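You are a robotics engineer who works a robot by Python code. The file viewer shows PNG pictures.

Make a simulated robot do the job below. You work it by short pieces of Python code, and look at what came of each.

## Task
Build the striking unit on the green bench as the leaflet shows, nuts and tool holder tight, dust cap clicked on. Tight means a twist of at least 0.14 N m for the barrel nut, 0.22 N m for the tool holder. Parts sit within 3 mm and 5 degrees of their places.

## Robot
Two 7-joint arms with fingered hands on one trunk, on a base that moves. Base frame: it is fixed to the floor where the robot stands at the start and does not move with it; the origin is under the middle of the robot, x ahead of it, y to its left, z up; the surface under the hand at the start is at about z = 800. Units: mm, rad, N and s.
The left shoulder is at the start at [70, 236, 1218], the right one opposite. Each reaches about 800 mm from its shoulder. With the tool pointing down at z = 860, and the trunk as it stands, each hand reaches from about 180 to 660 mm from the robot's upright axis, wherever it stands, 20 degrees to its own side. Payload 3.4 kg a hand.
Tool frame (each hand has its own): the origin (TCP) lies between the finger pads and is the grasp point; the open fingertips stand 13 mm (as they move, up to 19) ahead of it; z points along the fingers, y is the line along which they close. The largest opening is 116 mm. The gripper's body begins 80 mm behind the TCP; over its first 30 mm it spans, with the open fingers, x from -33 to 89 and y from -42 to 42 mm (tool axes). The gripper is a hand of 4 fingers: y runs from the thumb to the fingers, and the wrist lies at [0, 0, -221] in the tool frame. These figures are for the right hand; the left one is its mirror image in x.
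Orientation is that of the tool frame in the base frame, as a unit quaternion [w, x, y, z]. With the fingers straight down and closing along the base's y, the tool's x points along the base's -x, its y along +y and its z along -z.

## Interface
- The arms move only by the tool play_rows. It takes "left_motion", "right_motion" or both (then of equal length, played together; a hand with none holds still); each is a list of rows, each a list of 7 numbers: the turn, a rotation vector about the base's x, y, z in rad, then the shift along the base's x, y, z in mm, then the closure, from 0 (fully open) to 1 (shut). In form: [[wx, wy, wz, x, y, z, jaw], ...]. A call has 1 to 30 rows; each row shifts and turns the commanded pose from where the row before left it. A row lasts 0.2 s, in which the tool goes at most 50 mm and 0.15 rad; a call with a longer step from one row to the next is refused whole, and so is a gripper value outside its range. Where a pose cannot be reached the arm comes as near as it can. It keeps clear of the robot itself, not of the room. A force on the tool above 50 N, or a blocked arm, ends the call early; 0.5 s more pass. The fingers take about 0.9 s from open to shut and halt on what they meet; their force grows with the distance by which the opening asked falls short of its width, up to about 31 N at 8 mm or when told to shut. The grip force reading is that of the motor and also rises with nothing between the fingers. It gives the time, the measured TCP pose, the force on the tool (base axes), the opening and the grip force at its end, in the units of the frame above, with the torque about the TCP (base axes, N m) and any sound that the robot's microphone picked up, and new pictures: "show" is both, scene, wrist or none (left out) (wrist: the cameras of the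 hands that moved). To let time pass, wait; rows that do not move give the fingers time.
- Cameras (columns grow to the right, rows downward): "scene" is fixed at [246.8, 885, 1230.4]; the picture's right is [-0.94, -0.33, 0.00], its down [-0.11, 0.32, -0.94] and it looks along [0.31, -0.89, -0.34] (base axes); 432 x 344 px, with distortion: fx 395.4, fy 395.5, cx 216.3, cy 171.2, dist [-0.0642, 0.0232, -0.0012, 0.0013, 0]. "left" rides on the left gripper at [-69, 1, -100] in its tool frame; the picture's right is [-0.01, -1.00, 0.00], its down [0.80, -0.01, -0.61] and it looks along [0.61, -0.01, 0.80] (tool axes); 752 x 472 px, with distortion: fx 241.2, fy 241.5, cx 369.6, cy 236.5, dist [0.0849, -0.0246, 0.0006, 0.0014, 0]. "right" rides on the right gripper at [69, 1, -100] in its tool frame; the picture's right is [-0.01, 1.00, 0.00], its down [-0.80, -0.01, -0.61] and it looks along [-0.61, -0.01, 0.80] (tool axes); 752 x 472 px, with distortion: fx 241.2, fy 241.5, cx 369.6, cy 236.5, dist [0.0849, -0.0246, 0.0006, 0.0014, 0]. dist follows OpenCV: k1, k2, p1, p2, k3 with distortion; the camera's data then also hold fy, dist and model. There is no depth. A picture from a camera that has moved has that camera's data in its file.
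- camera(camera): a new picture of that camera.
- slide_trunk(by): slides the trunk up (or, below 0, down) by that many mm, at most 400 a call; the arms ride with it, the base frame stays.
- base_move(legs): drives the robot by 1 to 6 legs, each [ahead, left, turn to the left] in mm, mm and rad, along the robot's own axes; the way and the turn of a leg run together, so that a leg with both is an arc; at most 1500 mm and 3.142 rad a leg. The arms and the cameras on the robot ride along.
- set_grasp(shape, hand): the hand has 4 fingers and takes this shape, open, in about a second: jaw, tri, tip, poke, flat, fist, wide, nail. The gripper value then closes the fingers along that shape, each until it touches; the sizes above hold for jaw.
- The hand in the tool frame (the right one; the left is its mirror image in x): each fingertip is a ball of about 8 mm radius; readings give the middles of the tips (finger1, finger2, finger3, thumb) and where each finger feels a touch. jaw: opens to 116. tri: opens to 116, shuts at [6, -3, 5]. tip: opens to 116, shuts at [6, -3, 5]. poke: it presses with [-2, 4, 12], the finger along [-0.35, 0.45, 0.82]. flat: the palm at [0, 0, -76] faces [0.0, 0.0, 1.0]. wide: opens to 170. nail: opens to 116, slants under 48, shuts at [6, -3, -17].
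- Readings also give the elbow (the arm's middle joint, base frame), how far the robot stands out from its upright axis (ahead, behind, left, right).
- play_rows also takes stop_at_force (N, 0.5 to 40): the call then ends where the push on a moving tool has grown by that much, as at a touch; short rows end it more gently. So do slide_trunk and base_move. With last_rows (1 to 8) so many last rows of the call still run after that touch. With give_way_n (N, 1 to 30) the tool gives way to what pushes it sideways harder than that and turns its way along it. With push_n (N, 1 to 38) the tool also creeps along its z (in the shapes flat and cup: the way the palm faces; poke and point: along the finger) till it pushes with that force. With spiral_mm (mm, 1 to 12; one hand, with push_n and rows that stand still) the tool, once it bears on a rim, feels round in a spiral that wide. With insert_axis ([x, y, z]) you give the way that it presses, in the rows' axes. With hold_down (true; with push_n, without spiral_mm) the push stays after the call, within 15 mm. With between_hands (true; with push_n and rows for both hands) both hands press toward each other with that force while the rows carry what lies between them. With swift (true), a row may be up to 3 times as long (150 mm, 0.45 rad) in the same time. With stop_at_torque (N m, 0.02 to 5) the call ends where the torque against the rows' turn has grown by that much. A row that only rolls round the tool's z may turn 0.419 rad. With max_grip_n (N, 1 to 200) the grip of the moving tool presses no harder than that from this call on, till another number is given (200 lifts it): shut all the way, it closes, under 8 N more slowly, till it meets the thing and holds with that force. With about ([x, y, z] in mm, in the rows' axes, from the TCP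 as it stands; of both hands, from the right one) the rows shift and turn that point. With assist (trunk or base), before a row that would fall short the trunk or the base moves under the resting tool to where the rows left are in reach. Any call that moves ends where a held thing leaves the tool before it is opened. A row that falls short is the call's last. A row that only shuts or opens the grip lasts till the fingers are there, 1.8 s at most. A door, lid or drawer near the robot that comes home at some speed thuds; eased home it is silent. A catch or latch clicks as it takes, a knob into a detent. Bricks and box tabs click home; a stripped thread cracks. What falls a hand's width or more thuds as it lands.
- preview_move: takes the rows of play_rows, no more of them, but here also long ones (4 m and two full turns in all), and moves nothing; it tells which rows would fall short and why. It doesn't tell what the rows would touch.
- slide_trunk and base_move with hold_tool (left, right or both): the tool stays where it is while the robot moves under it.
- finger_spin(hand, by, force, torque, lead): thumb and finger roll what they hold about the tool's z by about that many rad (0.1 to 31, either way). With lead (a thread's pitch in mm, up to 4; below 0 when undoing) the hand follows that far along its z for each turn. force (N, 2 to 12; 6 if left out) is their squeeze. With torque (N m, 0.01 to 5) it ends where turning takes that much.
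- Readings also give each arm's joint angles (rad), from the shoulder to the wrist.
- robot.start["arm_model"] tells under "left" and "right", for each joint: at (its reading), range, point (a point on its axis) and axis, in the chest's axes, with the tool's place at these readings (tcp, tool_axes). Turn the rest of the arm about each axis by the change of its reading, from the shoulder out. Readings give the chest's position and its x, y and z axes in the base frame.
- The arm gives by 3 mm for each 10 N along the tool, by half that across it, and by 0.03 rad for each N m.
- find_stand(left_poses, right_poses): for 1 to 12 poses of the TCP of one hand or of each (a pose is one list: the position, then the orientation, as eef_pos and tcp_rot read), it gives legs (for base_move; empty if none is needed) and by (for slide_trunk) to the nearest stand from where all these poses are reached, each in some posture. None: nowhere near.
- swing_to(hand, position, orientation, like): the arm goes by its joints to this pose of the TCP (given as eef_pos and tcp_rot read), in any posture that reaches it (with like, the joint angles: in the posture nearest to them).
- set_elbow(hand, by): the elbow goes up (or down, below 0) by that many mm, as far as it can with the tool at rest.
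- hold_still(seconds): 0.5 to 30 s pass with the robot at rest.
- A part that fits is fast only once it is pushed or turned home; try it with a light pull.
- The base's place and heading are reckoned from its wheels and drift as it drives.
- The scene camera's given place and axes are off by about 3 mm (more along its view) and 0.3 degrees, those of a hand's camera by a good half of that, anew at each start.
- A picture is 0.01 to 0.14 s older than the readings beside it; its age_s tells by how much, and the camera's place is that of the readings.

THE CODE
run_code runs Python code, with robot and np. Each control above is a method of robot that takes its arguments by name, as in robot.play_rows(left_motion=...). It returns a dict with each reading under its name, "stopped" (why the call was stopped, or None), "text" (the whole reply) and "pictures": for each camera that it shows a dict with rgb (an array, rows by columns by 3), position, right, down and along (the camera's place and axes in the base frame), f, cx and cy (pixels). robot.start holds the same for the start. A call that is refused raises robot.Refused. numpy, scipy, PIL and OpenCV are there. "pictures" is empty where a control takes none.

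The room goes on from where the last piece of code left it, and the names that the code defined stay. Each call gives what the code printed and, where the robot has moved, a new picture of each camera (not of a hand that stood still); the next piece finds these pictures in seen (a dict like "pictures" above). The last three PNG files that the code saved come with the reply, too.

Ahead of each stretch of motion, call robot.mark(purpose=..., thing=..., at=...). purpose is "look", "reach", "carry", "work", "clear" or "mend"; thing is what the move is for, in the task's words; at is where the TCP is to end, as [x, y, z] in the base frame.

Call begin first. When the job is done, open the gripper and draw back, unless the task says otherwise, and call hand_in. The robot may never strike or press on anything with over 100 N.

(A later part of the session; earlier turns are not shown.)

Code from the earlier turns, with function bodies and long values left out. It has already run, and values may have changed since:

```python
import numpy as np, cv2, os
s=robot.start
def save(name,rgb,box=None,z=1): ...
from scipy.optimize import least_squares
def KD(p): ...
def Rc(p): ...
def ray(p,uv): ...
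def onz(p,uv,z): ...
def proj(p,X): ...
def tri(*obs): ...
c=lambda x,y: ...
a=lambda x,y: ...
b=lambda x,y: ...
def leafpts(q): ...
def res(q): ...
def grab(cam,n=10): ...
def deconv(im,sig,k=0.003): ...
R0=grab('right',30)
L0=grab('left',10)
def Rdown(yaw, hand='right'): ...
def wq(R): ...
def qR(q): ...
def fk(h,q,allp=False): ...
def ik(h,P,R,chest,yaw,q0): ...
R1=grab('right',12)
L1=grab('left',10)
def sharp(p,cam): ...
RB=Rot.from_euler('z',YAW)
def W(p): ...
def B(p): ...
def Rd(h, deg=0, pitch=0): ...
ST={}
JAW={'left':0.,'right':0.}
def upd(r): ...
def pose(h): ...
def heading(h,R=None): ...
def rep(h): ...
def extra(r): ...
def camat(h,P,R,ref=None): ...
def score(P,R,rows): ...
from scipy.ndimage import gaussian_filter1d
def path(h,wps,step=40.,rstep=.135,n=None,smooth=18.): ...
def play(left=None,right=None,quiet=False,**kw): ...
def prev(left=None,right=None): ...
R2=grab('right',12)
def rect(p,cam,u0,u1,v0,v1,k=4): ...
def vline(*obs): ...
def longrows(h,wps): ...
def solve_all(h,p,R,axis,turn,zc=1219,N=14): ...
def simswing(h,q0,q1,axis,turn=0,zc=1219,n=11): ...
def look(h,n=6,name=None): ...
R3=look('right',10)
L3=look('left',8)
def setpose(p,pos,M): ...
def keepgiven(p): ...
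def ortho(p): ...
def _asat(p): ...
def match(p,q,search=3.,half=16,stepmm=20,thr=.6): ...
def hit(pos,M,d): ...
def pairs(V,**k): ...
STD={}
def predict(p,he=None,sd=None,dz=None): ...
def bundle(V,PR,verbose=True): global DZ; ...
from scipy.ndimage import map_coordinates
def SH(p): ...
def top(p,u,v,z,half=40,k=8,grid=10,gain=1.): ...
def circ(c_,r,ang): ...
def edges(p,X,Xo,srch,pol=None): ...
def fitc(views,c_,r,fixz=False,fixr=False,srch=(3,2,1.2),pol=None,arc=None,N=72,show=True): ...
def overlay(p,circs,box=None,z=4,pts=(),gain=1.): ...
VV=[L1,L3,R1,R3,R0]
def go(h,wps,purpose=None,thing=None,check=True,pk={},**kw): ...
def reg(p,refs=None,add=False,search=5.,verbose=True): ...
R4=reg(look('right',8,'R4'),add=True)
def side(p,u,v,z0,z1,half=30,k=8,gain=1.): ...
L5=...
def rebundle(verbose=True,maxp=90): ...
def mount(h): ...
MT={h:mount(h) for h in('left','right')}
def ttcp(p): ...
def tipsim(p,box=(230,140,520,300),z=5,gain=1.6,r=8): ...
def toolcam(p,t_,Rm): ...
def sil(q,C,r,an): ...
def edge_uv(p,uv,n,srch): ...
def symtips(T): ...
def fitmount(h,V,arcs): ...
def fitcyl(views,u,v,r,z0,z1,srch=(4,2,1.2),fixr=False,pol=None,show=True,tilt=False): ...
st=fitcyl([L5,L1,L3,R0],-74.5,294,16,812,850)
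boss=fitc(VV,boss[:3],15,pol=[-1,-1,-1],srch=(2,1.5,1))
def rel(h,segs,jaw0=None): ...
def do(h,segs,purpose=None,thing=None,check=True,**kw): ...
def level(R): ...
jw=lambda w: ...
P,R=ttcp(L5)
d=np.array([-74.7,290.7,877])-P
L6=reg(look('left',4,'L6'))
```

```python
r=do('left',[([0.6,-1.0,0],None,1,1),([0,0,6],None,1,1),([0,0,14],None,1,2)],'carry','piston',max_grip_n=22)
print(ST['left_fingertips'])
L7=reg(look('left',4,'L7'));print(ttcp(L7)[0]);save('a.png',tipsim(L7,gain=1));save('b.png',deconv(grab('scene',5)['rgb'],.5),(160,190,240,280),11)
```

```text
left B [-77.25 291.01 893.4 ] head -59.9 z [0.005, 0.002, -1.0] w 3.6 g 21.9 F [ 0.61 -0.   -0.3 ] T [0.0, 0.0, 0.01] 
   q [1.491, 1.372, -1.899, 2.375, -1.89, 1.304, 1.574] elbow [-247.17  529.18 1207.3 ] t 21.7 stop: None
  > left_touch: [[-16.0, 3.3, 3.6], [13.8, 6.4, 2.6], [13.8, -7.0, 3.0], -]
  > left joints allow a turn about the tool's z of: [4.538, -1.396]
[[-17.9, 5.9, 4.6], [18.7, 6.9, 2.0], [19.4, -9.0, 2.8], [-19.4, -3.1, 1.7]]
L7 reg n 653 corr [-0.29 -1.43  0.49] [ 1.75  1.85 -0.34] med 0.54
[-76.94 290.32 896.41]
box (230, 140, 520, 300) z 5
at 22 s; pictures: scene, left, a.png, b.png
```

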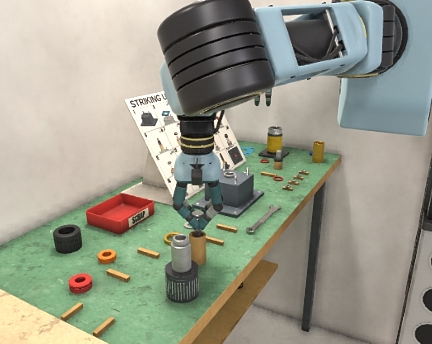

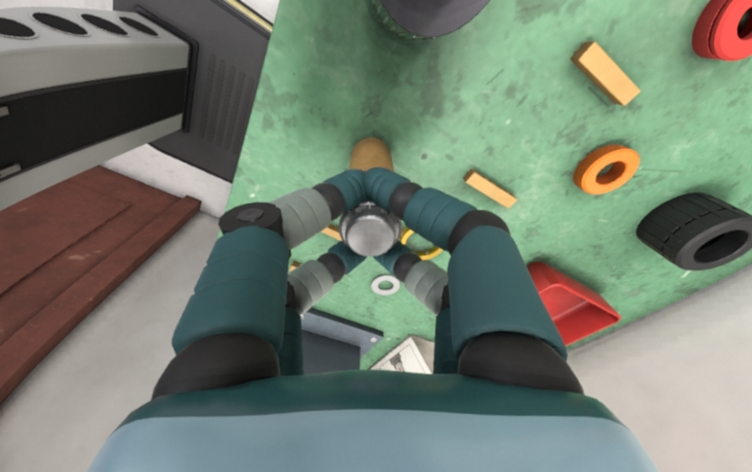

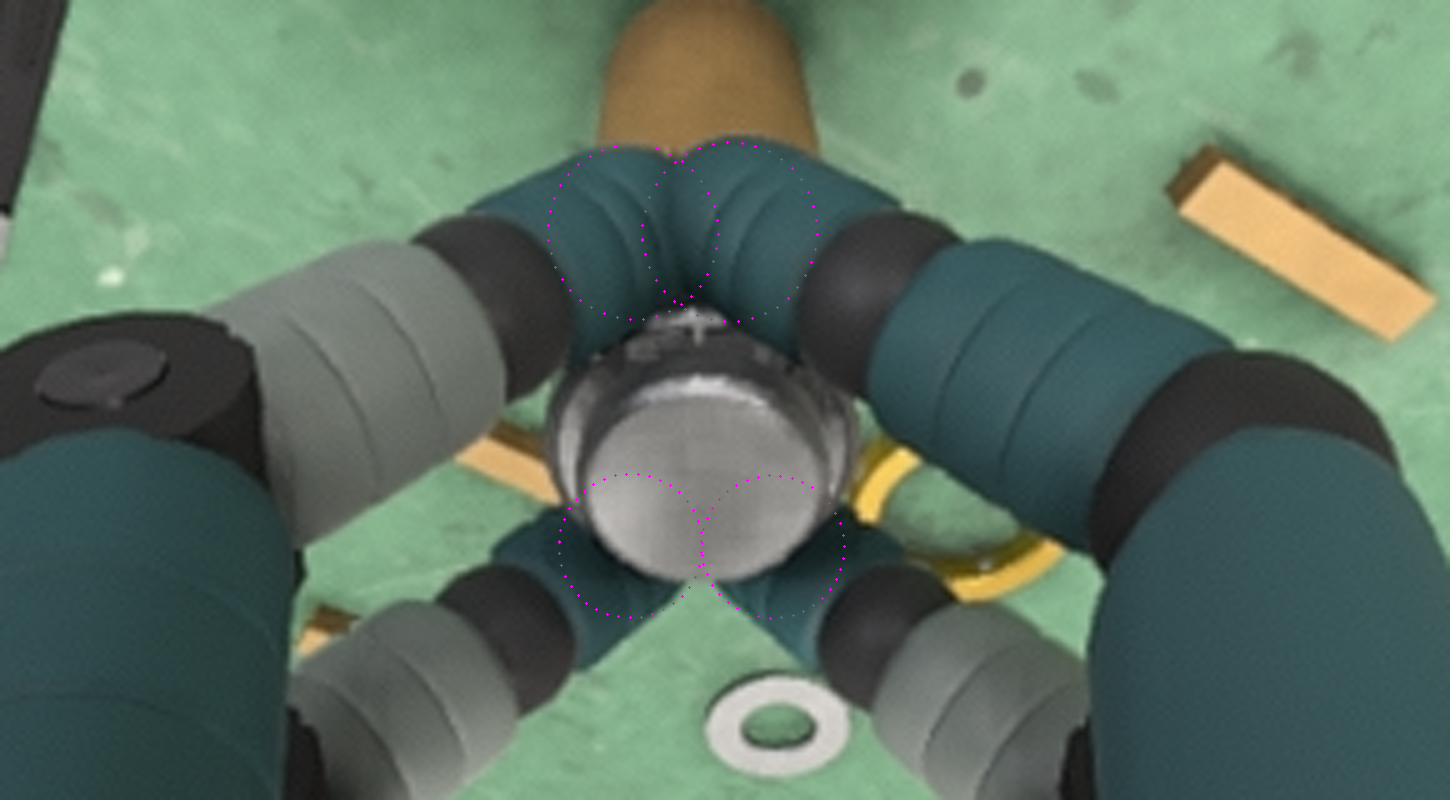

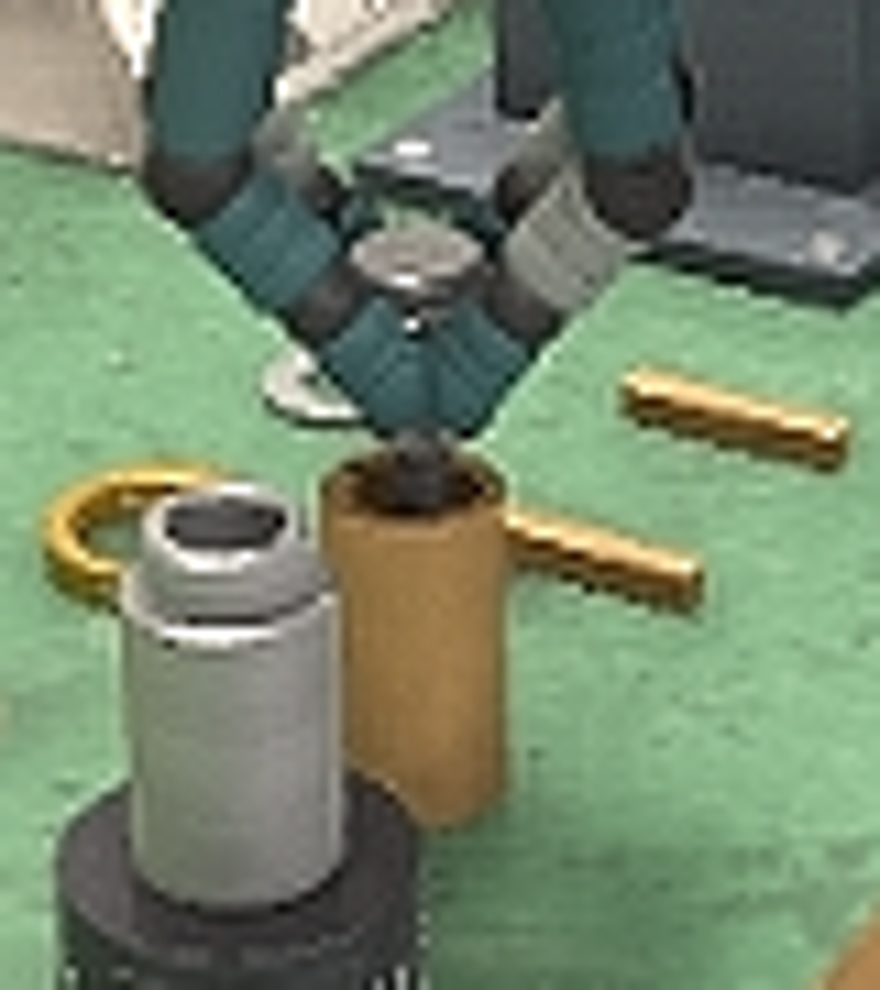

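```python
r=do('left',[([0,0,66],None,1,5)],'carry','piston')
print(ST['left_fingertips'])
L8=reg(look('left',6,'L8'),add=True);print(ttcp(L8)[0]);save('a.png',tipsim(L8,gain=1));S8=grab('scene',8);S8['hand']='scene';save('b.png',SH(S8),(160,150,240,240),11)
```

```text
left B [-76.32 289.64 960.5 ] head -59.9 z [0.005, 0.002, -1.0] w 3.1 g 22.3 F [ 0.05 -0.3  -1.2 ] T [0.015, 0.033, 0.01] 
   q [1.604, 1.426, -1.758, 2.44, -1.693, 1.466, 1.546] elbow [-264.16  530.29 1218.5 ] t 23.3 stop: None
  > left_touch: [[-15.0, 2.5, 2.6], [14.0, 5.0, 2.0], [14.5, -6.3, 3.1], -]
  > left joints allow a turn about the tool's z of: [4.538, -1.396]
[[-17.9, 5.9, 4.6], [19.0, 6.3, 1.9], [18.9, -8.0, 2.9], [-19.5, -3.9, 3.2]]
L8 reg n 769 corr [ 0.36 -0.78 -0.82] [ 2.42 -0.06 -0.62] med 0.45
[-75.29 290.12 962.74]
box (230, 140, 520, 300) z 5
at 23 s; pictures: scene, left, a.png, b.png
```

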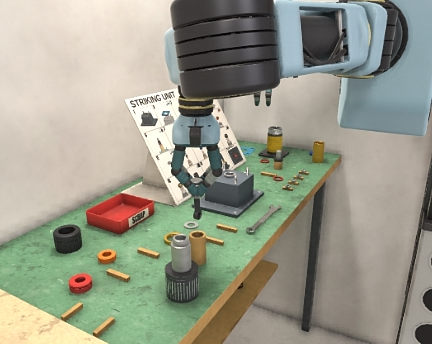

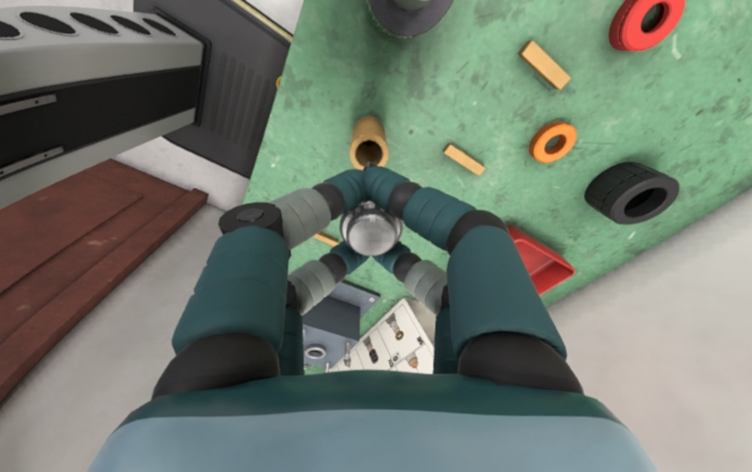

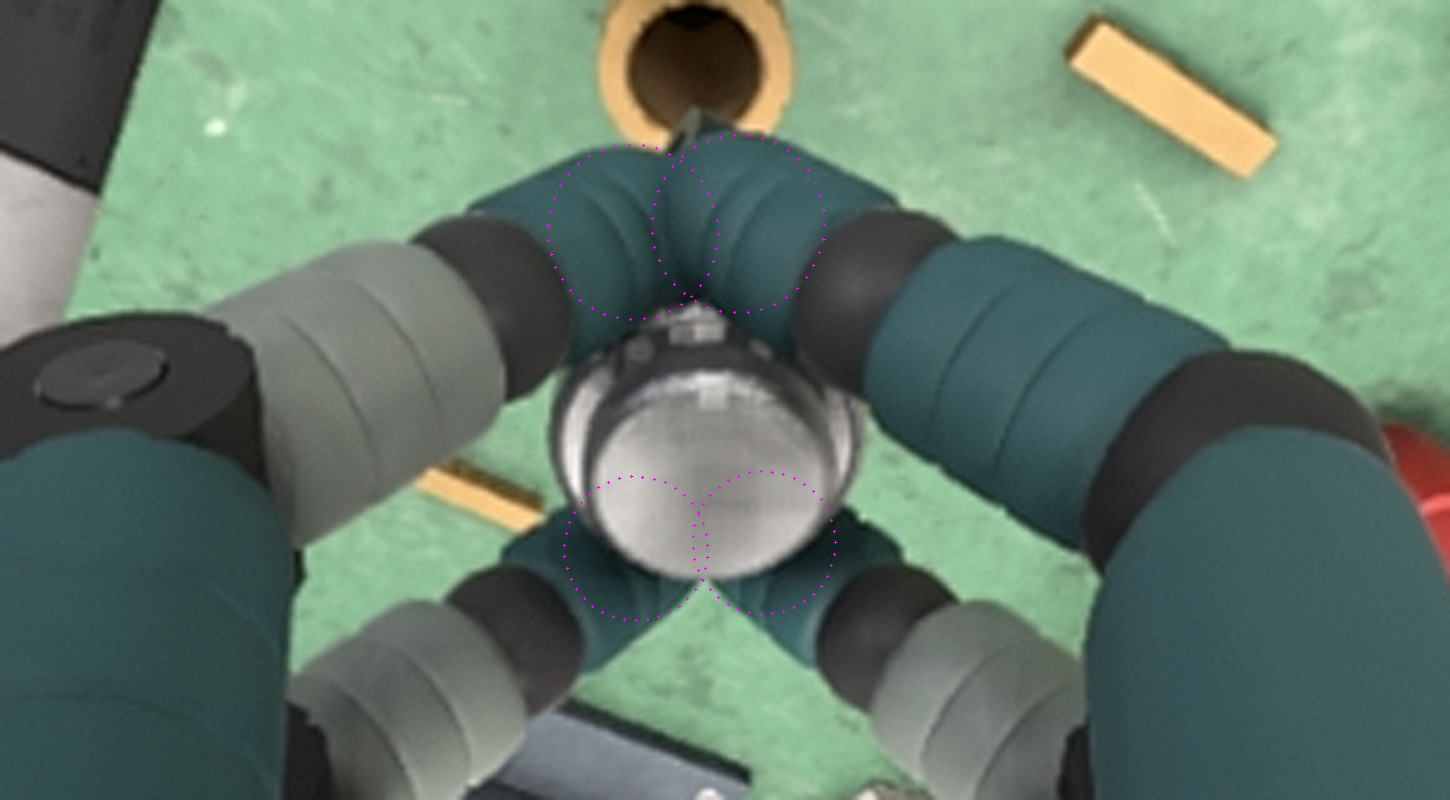

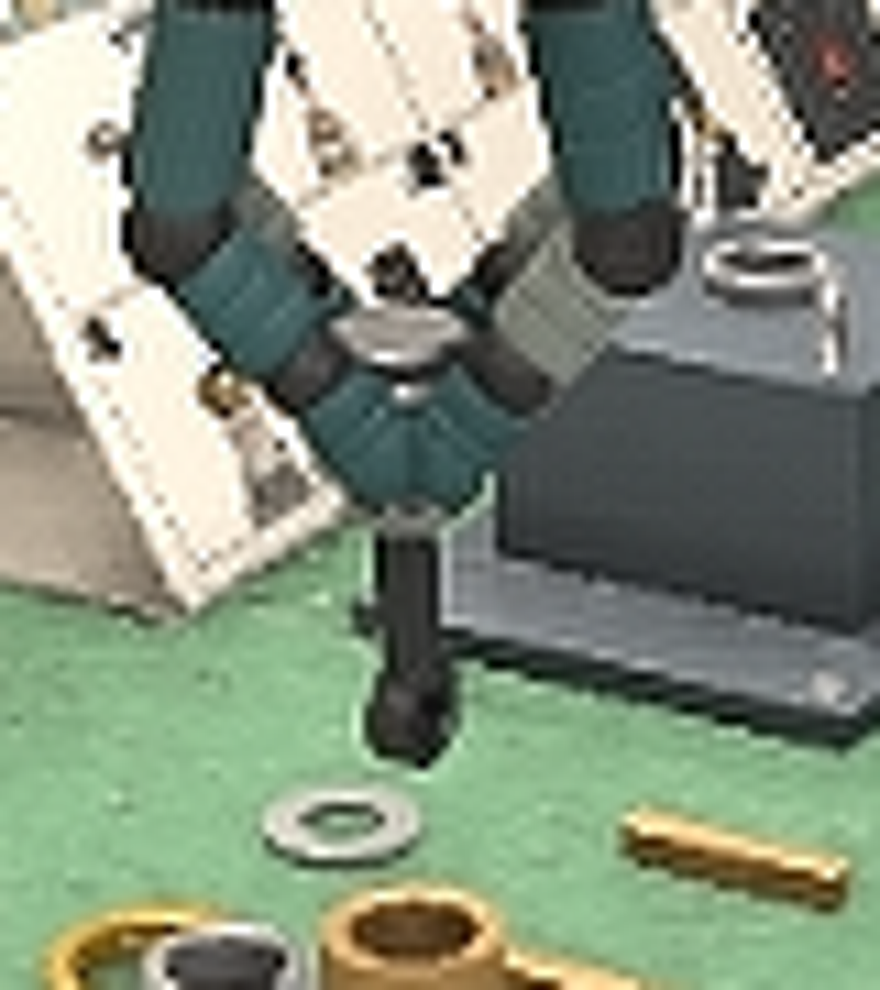

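```python
robot.mark(purpose='reach',thing='gasket',at=W([190,-465,880]).tolist())
r=upd(robot.base_move(legs=[[115,0,0]],hold_tool='right'));extra(r);print(B(ST['robot x, y, heading'][:2]+[0]),ST['robot x, y, heading'][2],ST['chest position']);rep('right');rep('left');print(ST['left_fingertips'])
SID=3;STD[3]=np.zeros(3)
R9=reg(look('right',5,'R9'),search=8)
L9=reg(look('left',5,'L9'),search=8,add=True)
```

```text
> left_touch: [[-15.1, 2.8, 3.0], [14.3, 3.9, 1.7], [15.3, -6.2, 2.9], -]
[-289.26   32.43    0.  ] -0.157 [260.7, 40.4, 1220.8]
right B [  68.02 -376.27  985.1 ] head 20.4 z [-0.003, 0.003, -1.0] w 32.0 g 0.0 F [0.   0.61 0.  ] T [-0.01, -0.002, -0.04] 
   q [-0.599, 1.361, 0.642, 2.135, -1.698, 1.688, 1.649] elbow [-219.15 -479.24 1173.4 ] t 26.4 stop: None
left B [ 36.97 289.39 961.9 ] head -59.9 z [0.005, 0.002, -1.0] w 2.9 g 21.3 F [-0.08 -0.11 -0.7 ] T [0.015, 0.033, -0.04] 
   q [1.604, 1.424, -1.758, 2.438, -1.691, 1.466, 1.545] elbow [-148.74  531.29 1216.7 ] t 26.4 stop: None
[[-17.9, 5.9, 4.6], [20.0, 4.7, 0.9], [18.9, -8.0, 2.9], [-19.9, -2.5, 1.8]]
R9 reg n 1330 corr [0.75 0.91 0.01] [ 0.25 -0.64 -1.61] med 0.22
L9 reg n 1133 corr [ 1.37 -1.16  0.85] [ 0.15 -1.23  0.03] med 0.51
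at 26 s; pictures: scene, left
```

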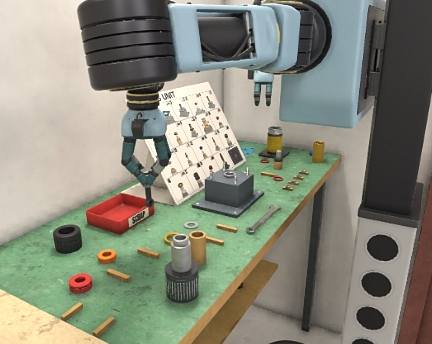

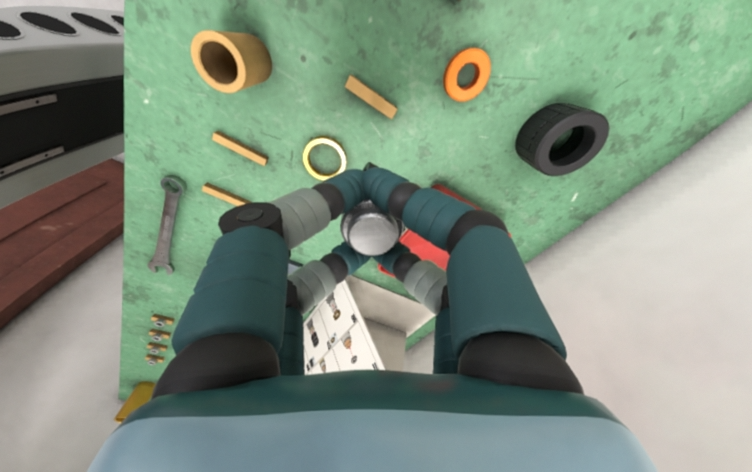

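```python
AX=(-289.3,32.4);q0=ST['right_joint angles']
for tgt,hd in (([150,-440,960],10),([185,-465,900],9.5)):
    o=solve_all('right',tgt,Rd('right',hd),AX,0,N=12);print(tgt,o[0],o[5]);simswing('right',q0,o[0][1],AX,n=6)
rows=path('right',[(W([150,-440,960]),Rd('right',10)),(W([200,-466,800]),Rd('right',10))]);prev(right=rows)
rows=path('right',[(W([20,-200,1000]),Rd('right',45)),(W([0,0,950]),Rd('right',60))]);prev(right=rows)
```

```text
[150, -440, 960] (0.49, [1.11, 1.41, -1.17, 1.62, -1.64, 1.52, 1.59], [-153.0, -469.0, 1199.0]) (0.25, [0.42, 1.2, -0.27, 1.62, -1.9, 1.76, 1.54], [-151.0, -456.0, 1135.0])
0.0 tcp [  63. -373.  985.] z [ 0.  0. -1.] elbow [-223. -474. 1173.] wrist [  62. -373. 1206.]
0.2 tcp [  85. -370.  973.] z [-0.    0.05 -1.  ] elbow [-205. -473. 1167.] wrist [  85. -381. 1194.]
0.4 tcp [ 105. -372.  964.] z [-0.01  0.07 -1.  ] elbow [-186. -471. 1168.] wrist [ 107. -389. 1185.]
0.6 tcp [ 124. -383.  958.] z [-0.01  0.07 -1.  ] elbow [-171. -470. 1174.] wrist [ 126. -399. 1179.]
0.8 tcp [ 140. -405.  957.] z [-0.01  0.04 -1.  ] elbow [-159. -469. 1185.] wrist [ 141. -414. 1178.]
1.0 tcp [ 151. -437.  960.] z [ 0.  0. -1.] elbow [-152. -469. 1199.] wrist [ 151. -438. 1182.]
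[185, -465, 900] (0.58, [1.02, 1.24, -1.16, 1.32, -1.71, 1.42, 1.46], [-116.0, -453.0, 1170.0]) (0.35, [0.56, 1.04, -0.41, 1.32, -2.05, 1.66, 1.38], [-118.0, -434.0, 1108.0])
0.0 tcp [  63. -373.  985.] z [ 0.  0. -1.] elbow [-223. -474. 1173.] wrist [  62. -373. 1206.]
0.2 tcp [  87. -382.  959.] z [-0.    0.08 -1.  ] elbow [-208. -471. 1158.] wrist [  88. -400. 1179.]
0.4 tcp [ 112. -391.  933.] z [-0.01  0.13 -0.99] elbow [-187. -467. 1149.] wrist [ 114. -419. 1152.]
0.6 tcp [ 137. -403.  911.] z [-0.01  0.13 -0.99] elbow [-163. -463. 1147.] wrist [ 140. -432. 1131.]
0.8 tcp [ 162. -426.  898.] z [-0.01  0.09 -1.  ] elbow [-139. -458. 1154.] wrist [ 164. -445. 1119.]
1.0 tcp [ 184. -466.  899.] z [ 0. -0. -1.] elbow [-117. -453. 1170.] wrist [ 184. -465. 1120.]
PREVIEW every row is in reach
right fingertips at the last pose, as now bent (base frame): [[641.0, -502.0, 816.0], [679.0, -502.0, 816.0], [679.0, -550.0, 816.0], [641.0, -550.0, 816.0]]
PREVIEW every row is in reach
right fingertips at the last pose, as now bent (base frame): [[506.0, -34.0, 966.0], [530.0, -4.0, 966.0], [567.0, -35.0, 966.0], [543.0, -64.0, 966.0]]
at 26 s; pictures: scene
```

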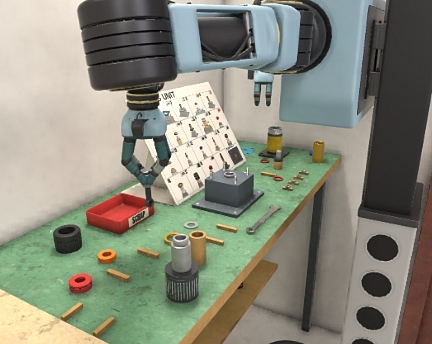

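```python
tg=[165,-447,945];o=solve_all('right',tg,Rd('right',10),AX,0,N=8)
robot.mark(purpose='reach',thing='gasket',at=W(tg).tolist())
r=upd(robot.swing_to(hand='right',position=W(tg).tolist(),orientation=wq(Rd('right',10)),like=o[0][1]));extra(r);rep('right')
R10=reg(look('right',6,'R10'),add=True);print(ttcp(R10)[0])
gk=fitc([R10,R4,R3],[178,-436,804.5],23,pol=[-1,0,2],fixz=True)
save('a.png',top(R10,178,-436,804.5,60,9))
```

```text
> left_touch: [[-16.5, 2.9, 2.7], [13.9, 3.5, 2.4], [14.4, -5.3, 2.7], -]
right B [ 165.19 -447.4   945.2 ] head 10.1 z [-0.0, 0.002, -1.0] w 32.0 g 0.2 F [-0.38 -0.77  0.1 ] T [-0.025, -0.034, -0.01] 
   q [1.021, 1.365, -1.098, 1.553, -1.674, 1.501, 1.56] elbow [-139.42 -467.38 1191.7 ] t 29.2 stop: None
R10 reg n 455 corr [ 0.48  1.12 -0.66] [-0.52  0.74  1.49] med 0.27
[ 168.45 -444.7   946.68]
c [ 177.4  -436.35  804.5 ] dia 46.73 n 179 med 0.12
at 29 s; pictures: scene, right, a.png
```

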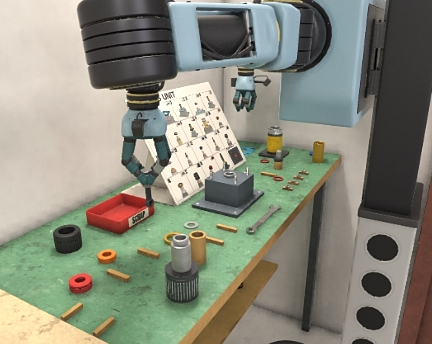

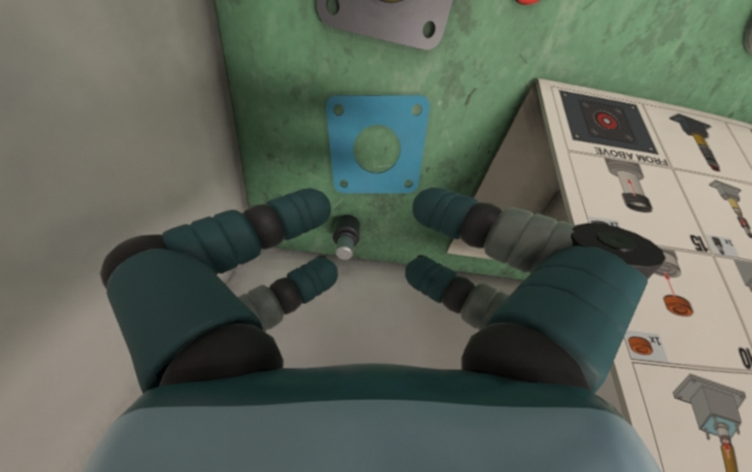

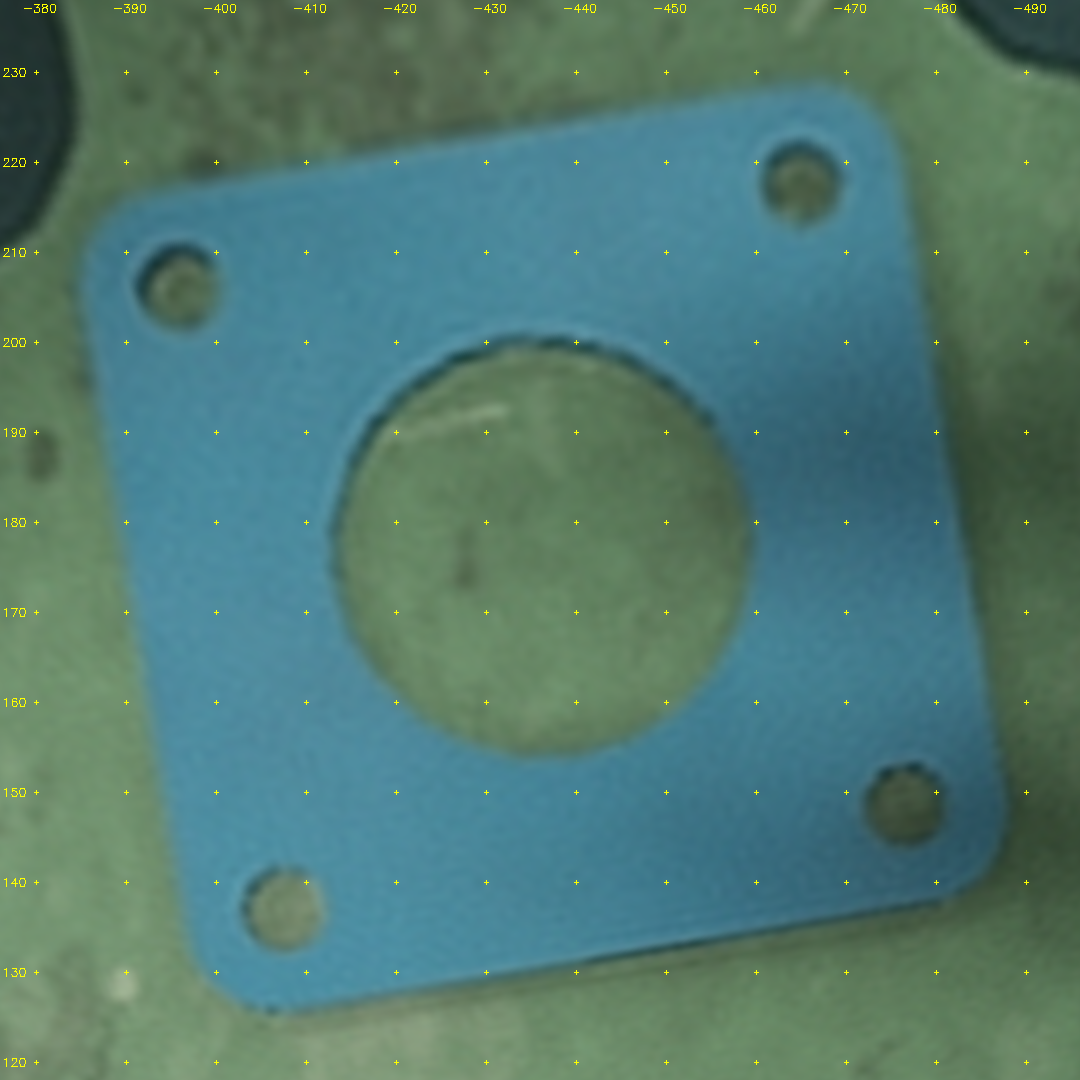

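```python
def RdB(h,deg,pitch=0): return RB.inv()*Rd(h,deg,pitch)
def aim(p,pt,target,Rt):
    P,R=ttcp(p);return np.array(target,float)-Rt.apply(pt)-P,(Rt*R.inv()).as_rotvec()
gy=np.radians(9.5);band=np.array([177.3+34.6*np.sin(gy),-436.4-34.6*np.cos(gy),803])
RG=RdB('right',9.5,4);d,w=aim(R10,[19,0,-8],band+[0,0,22],RG);print(d,w)
r=do('right',[(d*[.9,.9,.5],w,jw(36),3),(d*[.1,.1,.5],None,None,3)],'reach','gasket')
R11=reg(look('right',6,'R11'));P,R=ttcp(R11);print(P+R.apply([19,0,-8]),band,ST['right_fingertips'])
gk=fitc([R11],[177.3,-436.4,804.5],23,pol=[-1,0,2],fixz=True)
save('a.png',tipsim(R11,(200,60,580,320),4))
```

```text
[  33.81  -22.6  -128.33] [ 0.01 -0.07 -0.01]
right B [ 197.87 -470.38  818.6 ] head 9.4 z [0.065, 0.009, -0.998] w 34.7 g 0.0 F [-0.82  0.07  0.  ] T [-0.011, 0.008, 0.02] 
   q [0.862, 1.15, -1.159, 1.189, -1.728, 1.171, 1.412] elbow [-104.26 -447.32 1142.7 ] t 30.9 stop: None
  > left_touch: [[-16.2, 2.3, 3.4], [14.0, 1.9, 1.9], [14.6, -5.4, 3.3], -]
  > right joints allow a turn about the tool's z of: [1.571, -4.363]
R11 reg n 125 corr [0.85 0.44 0.07] [2.31 0.84 0.68] med 0.23
[ 182.   -471.08  827.1 ] [ 183.01 -470.53  803.  ] [[19.0, 25.7, -17.1], [-19.1, 25.1, -17.3], [-18.7, -24.2, -17.0], [19.2, -25.9, -17.0]]
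c [ 177.19 -436.26  804.5 ] dia 46.70 n 56 med 0.11
box (200, 60, 580, 320) z 4
at 31 s; pictures: scene, right, a.png
```

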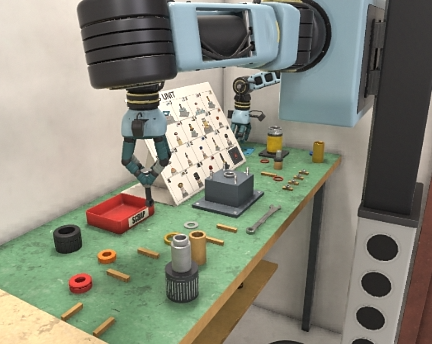

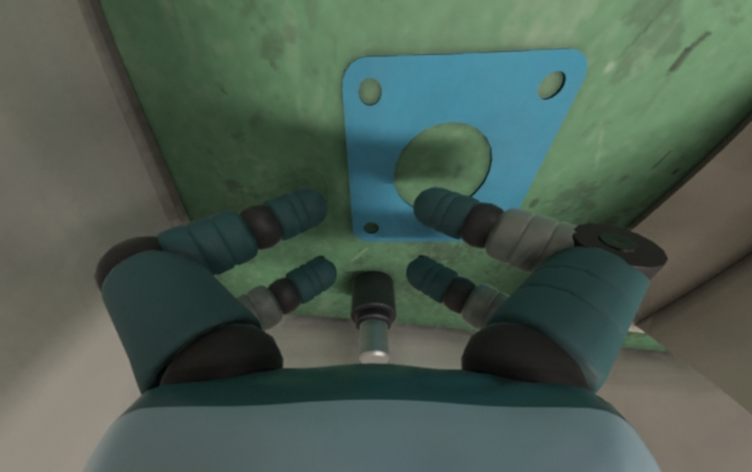

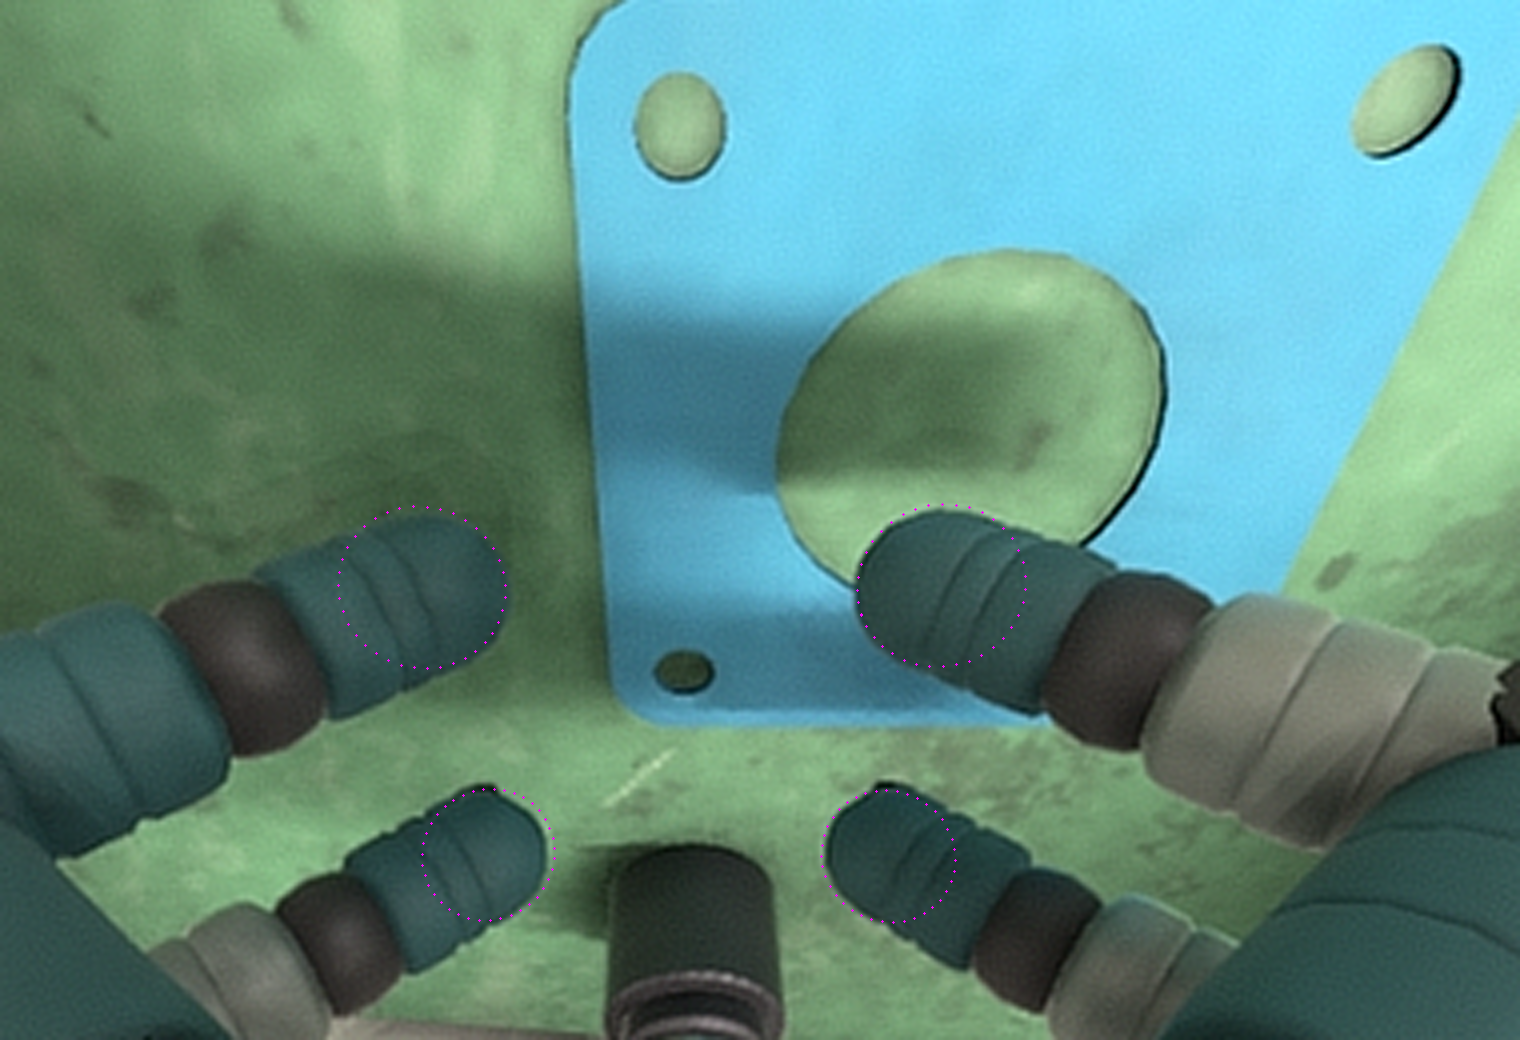

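```python
d,w=aim(R11,[19,0,-9],band+[0,0,4],RG);print(d,w)
rows=rel('right',[(d,w,None,3)]);robot.mark(purpose='reach',thing='gasket',at=(pose('right')[0]+RB.apply(d)).tolist())
r=play(right=rows,left=[[0]*6+[1]]*3,max_grip_n=10)
r=do('right',[([0,0,0],None,None,4)],push_n=3)
print(ST['right_fingertips'])
R12=reg(look('right',5,'R12'));P,R=ttcp(R12);print(P,P+R.apply([19,0,-9]));save('a.png',tipsim(R12,(200,60,580,320),4))
```

```text
[  1.09   0.61 -21.04] [ 0. -0.  0.]
left B [ 37.08 289.3  961.8 ] head -59.9 z [0.005, 0.002, -1.0] w 2.0 g 10.5 F [-0.76 -0.93 -0.9 ] T [0.007, 0.021, 0.01] 
   q [1.6, 1.424, -1.761, 2.438, -1.698, 1.463, 1.546] elbow [-146.4   532.48 1219.7 ] t 32.1 stop: None
right B [ 198.96 -468.99  796.9 ] head 9.4 z [0.072, 0.008, -0.997] w 34.7 g 0.1 F [-0.34  0.25 -0.6 ] T [0.011, -0.008, 0.01] 
   q [0.841, 1.103, -1.168, 1.124, -1.735, 1.131, 1.391] elbow [-100.97 -436.97 1132.6 ] t 32.1 stop: None
  > left_touch: [[-15.3, 4.3, 4.2], [14.0, 5.2, 2.7], [14.1, -6.4, 3.3], -]
  > left joints allow a turn about the tool's z of: [4.538, -1.396]
  > right joints allow a turn about the tool's z of: [1.571, -4.363]
right B [ 199.75 -468.86  793.5 ] head 9.4 z [0.072, 0.008, -0.997] w 34.3 g 0.0 F [-0.82 -0.54  1.8 ] T [-0.054, 0.022, -0.01] 
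   q [0.838, 1.094, -1.168, 1.11, -1.737, 1.126, 1.386] elbow [-100.11 -437.94 1129.8 ] t 33.2 stop: None
  > left_touch: [[-16.0, 4.7, 3.6], [13.3, 5.2, 2.3], [14.4, -6.1, 3.3], -]
  > right_touch: [-, -, -, [22.7, -23.9, -7.5]]
  > right joints allow a turn about the tool's z of: [1.571, -4.363]
[[19.0, 25.7, -17.1], [-19.1, 25.1, -17.3], [-18.7, -24.2, -17.0], [19.2, -25.9, -17.0]]
R12 reg n 93 corr [ 1.7  -0.25  0.25] [ 2.21 -0.18 -0.62] med 0.25
[ 203.53 -467.01  795.71] [ 184.21 -470.17  803.38]
box (200, 60, 580, 320) z 4
at 33 s; pictures: scene, right, a.png
```

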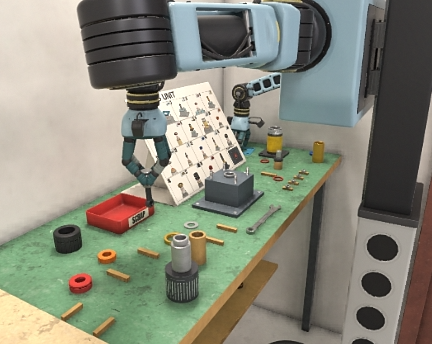

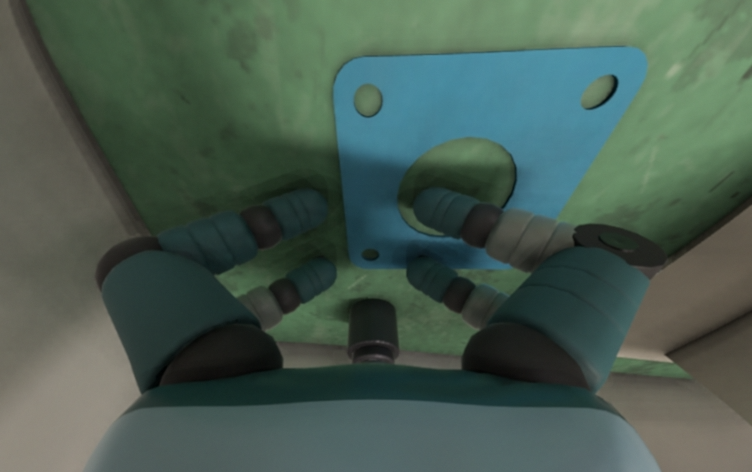

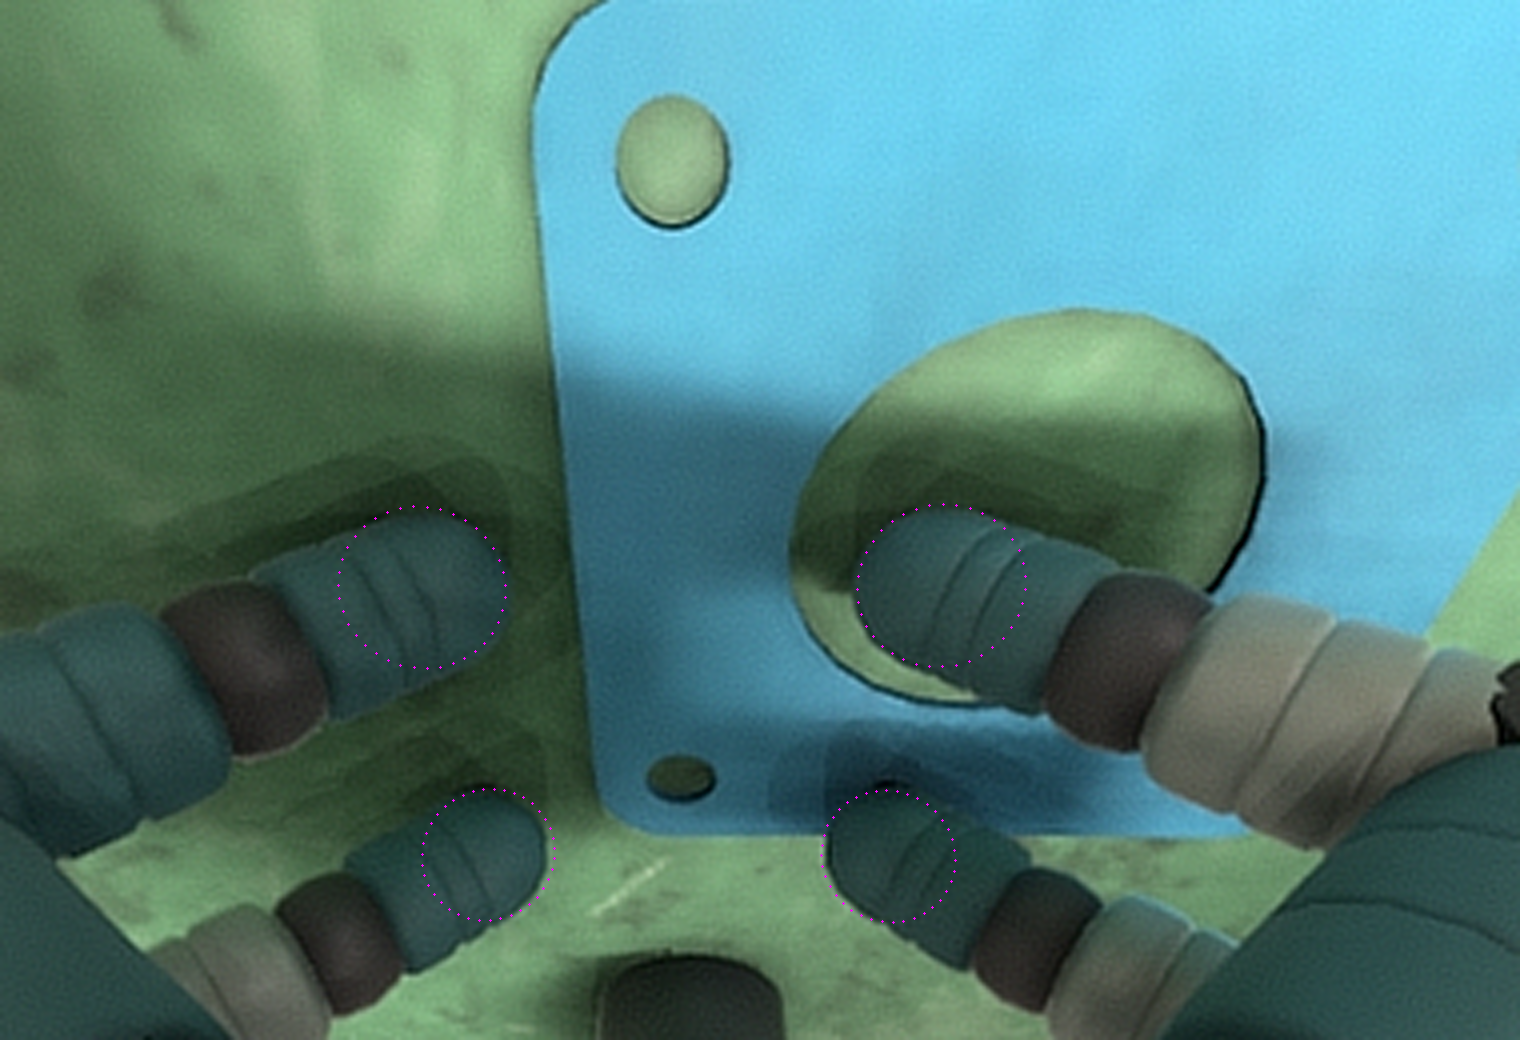

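```python
r=do('right',[([0,0,0],None,1,1),([0,0,0],None,1,2)],'reach','gasket',push_n=3,max_grip_n=5)
print(ST['right_fingertips'])
R13=reg(look('right',4,'R13'));save('a.png',tipsim(R13,(200,60,580,320),4))
```

```text
right B [ 199.67 -468.98  793.  ] head 9.4 z [0.072, 0.008, -0.997] w 8.0 g 5.0 F [-1.31  1.21  2.9 ] T [-0.015, 0.028, -0.03] 
   q [0.838, 1.093, -1.168, 1.108, -1.735, 1.126, 1.386] elbow [-100.11 -437.94 1129.8 ] t 34.9 stop: None
  > left_touch: [[-16.1, 3.8, 4.2], [13.9, 4.9, 2.6], [13.8, -6.6, 2.8], -]
  > right_touch: [[18.9, 10.9, -9.8], -, -, [19.1, -10.9, -10.1]]
  > right joints allow a turn about the tool's z of: [1.571, -4.363]
[[19.3, 13.4, -17.8], [-19.4, 6.7, -16.7], [-18.6, -7.1, -17.1], [19.7, -14.1, -18.7]]
R13 reg n 88 corr [2.   0.64 0.4 ] [1.66 0.45 2.38] med 0.32
box (200, 60, 580, 320) z 4
at 35 s; pictures: scene, right, a.png
```

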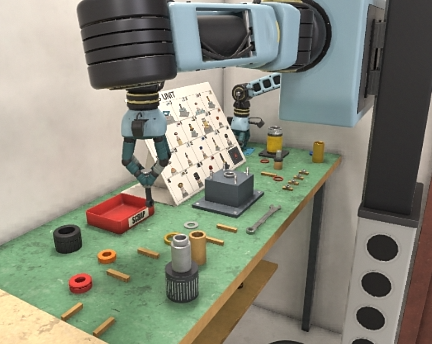

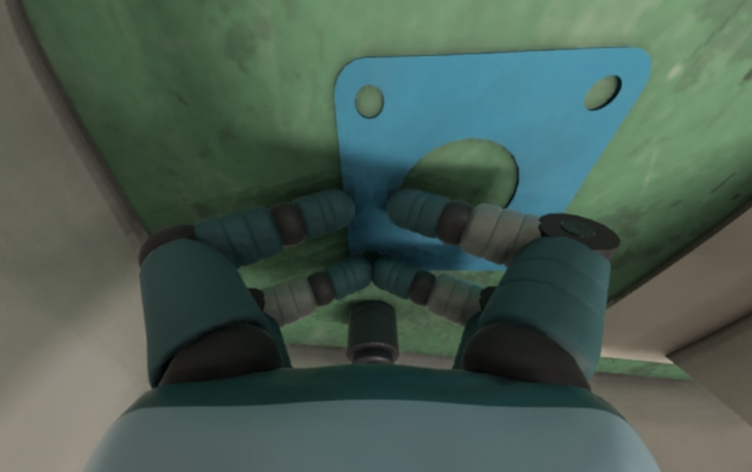

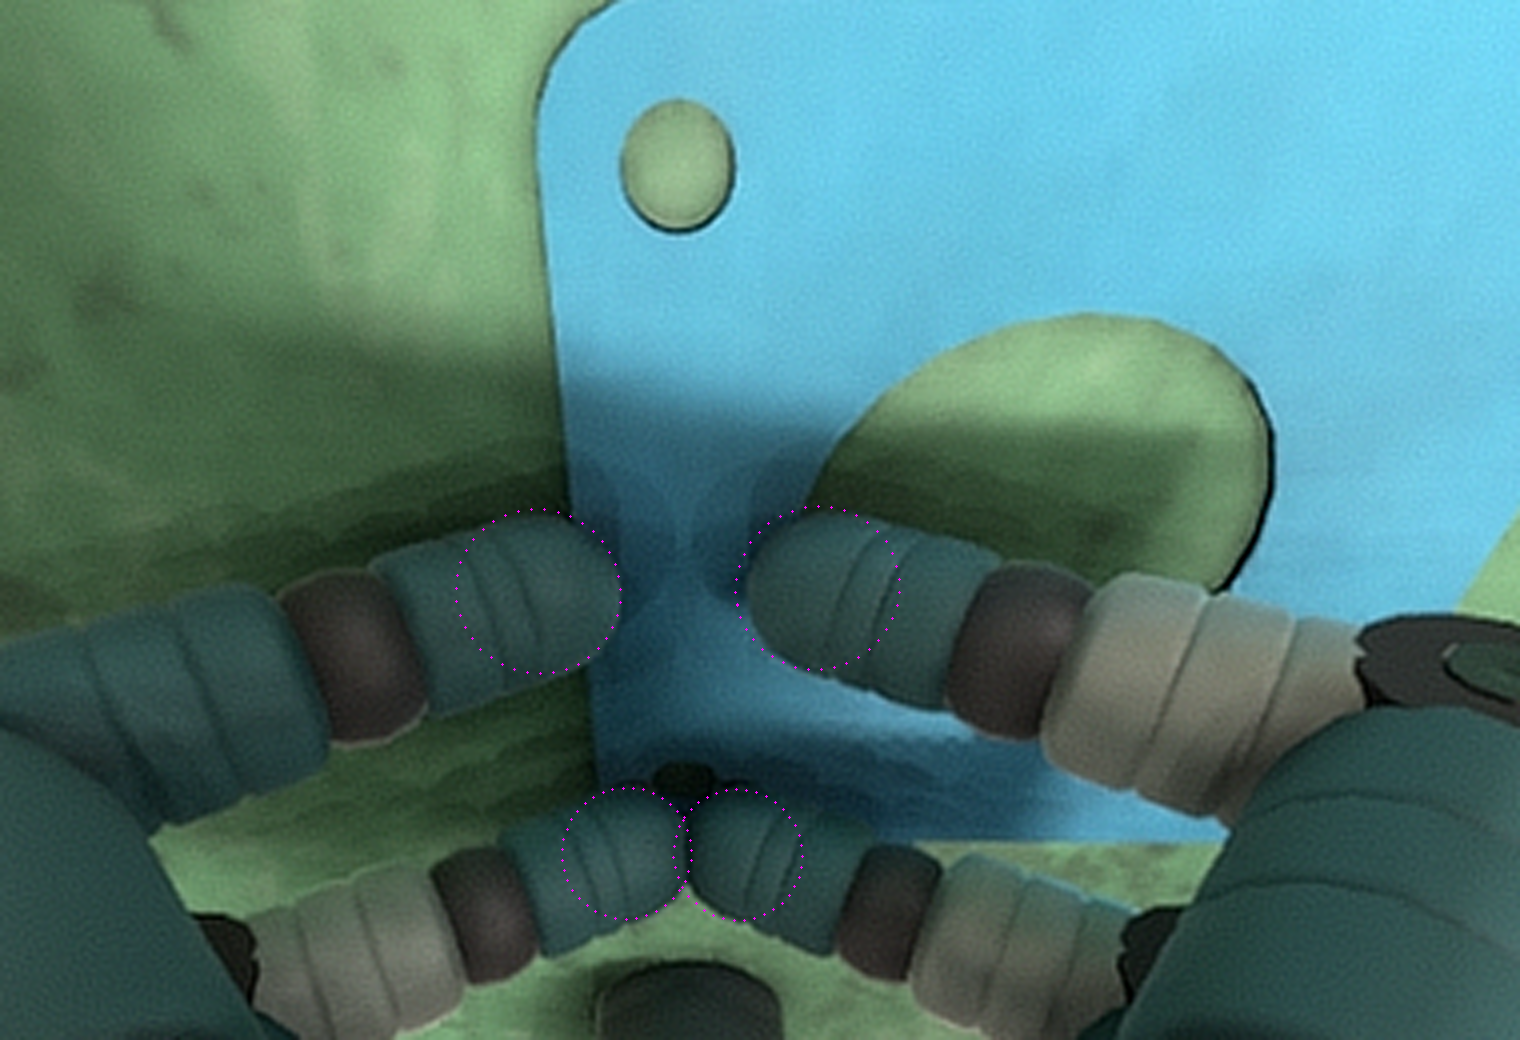

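```python
r=do('right',[([0,0,8],None,1,1),([0,0,8],None,1,1),([0,0,8],None,1,1)],'carry','gasket')
print(ST['right_fingertips'])
R14=reg(look('right',6,'R14'));print(ttcp(R14)[0]);save('a.png',tipsim(R14,(250,20,700,320),3.4))
```

```text
right B [ 200.14 -468.8   813.8 ] head 9.5 z [0.072, 0.008, -0.997] w 7.6 g 5.5 F [-0.71 -0.01 -1.  ] T [0.013, -0.018, 0.0] 
   q [0.86, 1.136, -1.155, 1.169, -1.735, 1.169, 1.407] elbow [-101.33 -442.9  1140.7 ] t 36.1 stop: None
  > left_touch: [[-16.2, 4.4, 4.4], [14.9, 4.2, 3.1], [14.3, -5.5, 3.1], -]
  > right_touch: [[19.2, 11.5, -9.1], -, -, [18.5, -11.0, -9.2]]
  > right joints allow a turn about the tool's z of: [1.571, -4.363]
[[18.7, 14.6, -17.2], [-19.7, 5.5, -18.0], [-19.4, -5.8, -17.9], [19.7, -14.1, -18.7]]
R14 reg n 67 corr [0.63 0.49 0.41] [ 0.12 -0.01  1.36] med 0.24
[ 203.78 -467.85  816.81]
box (250, 20, 700, 320) z 3.4
at 36 s; pictures: scene, right, a.png
```

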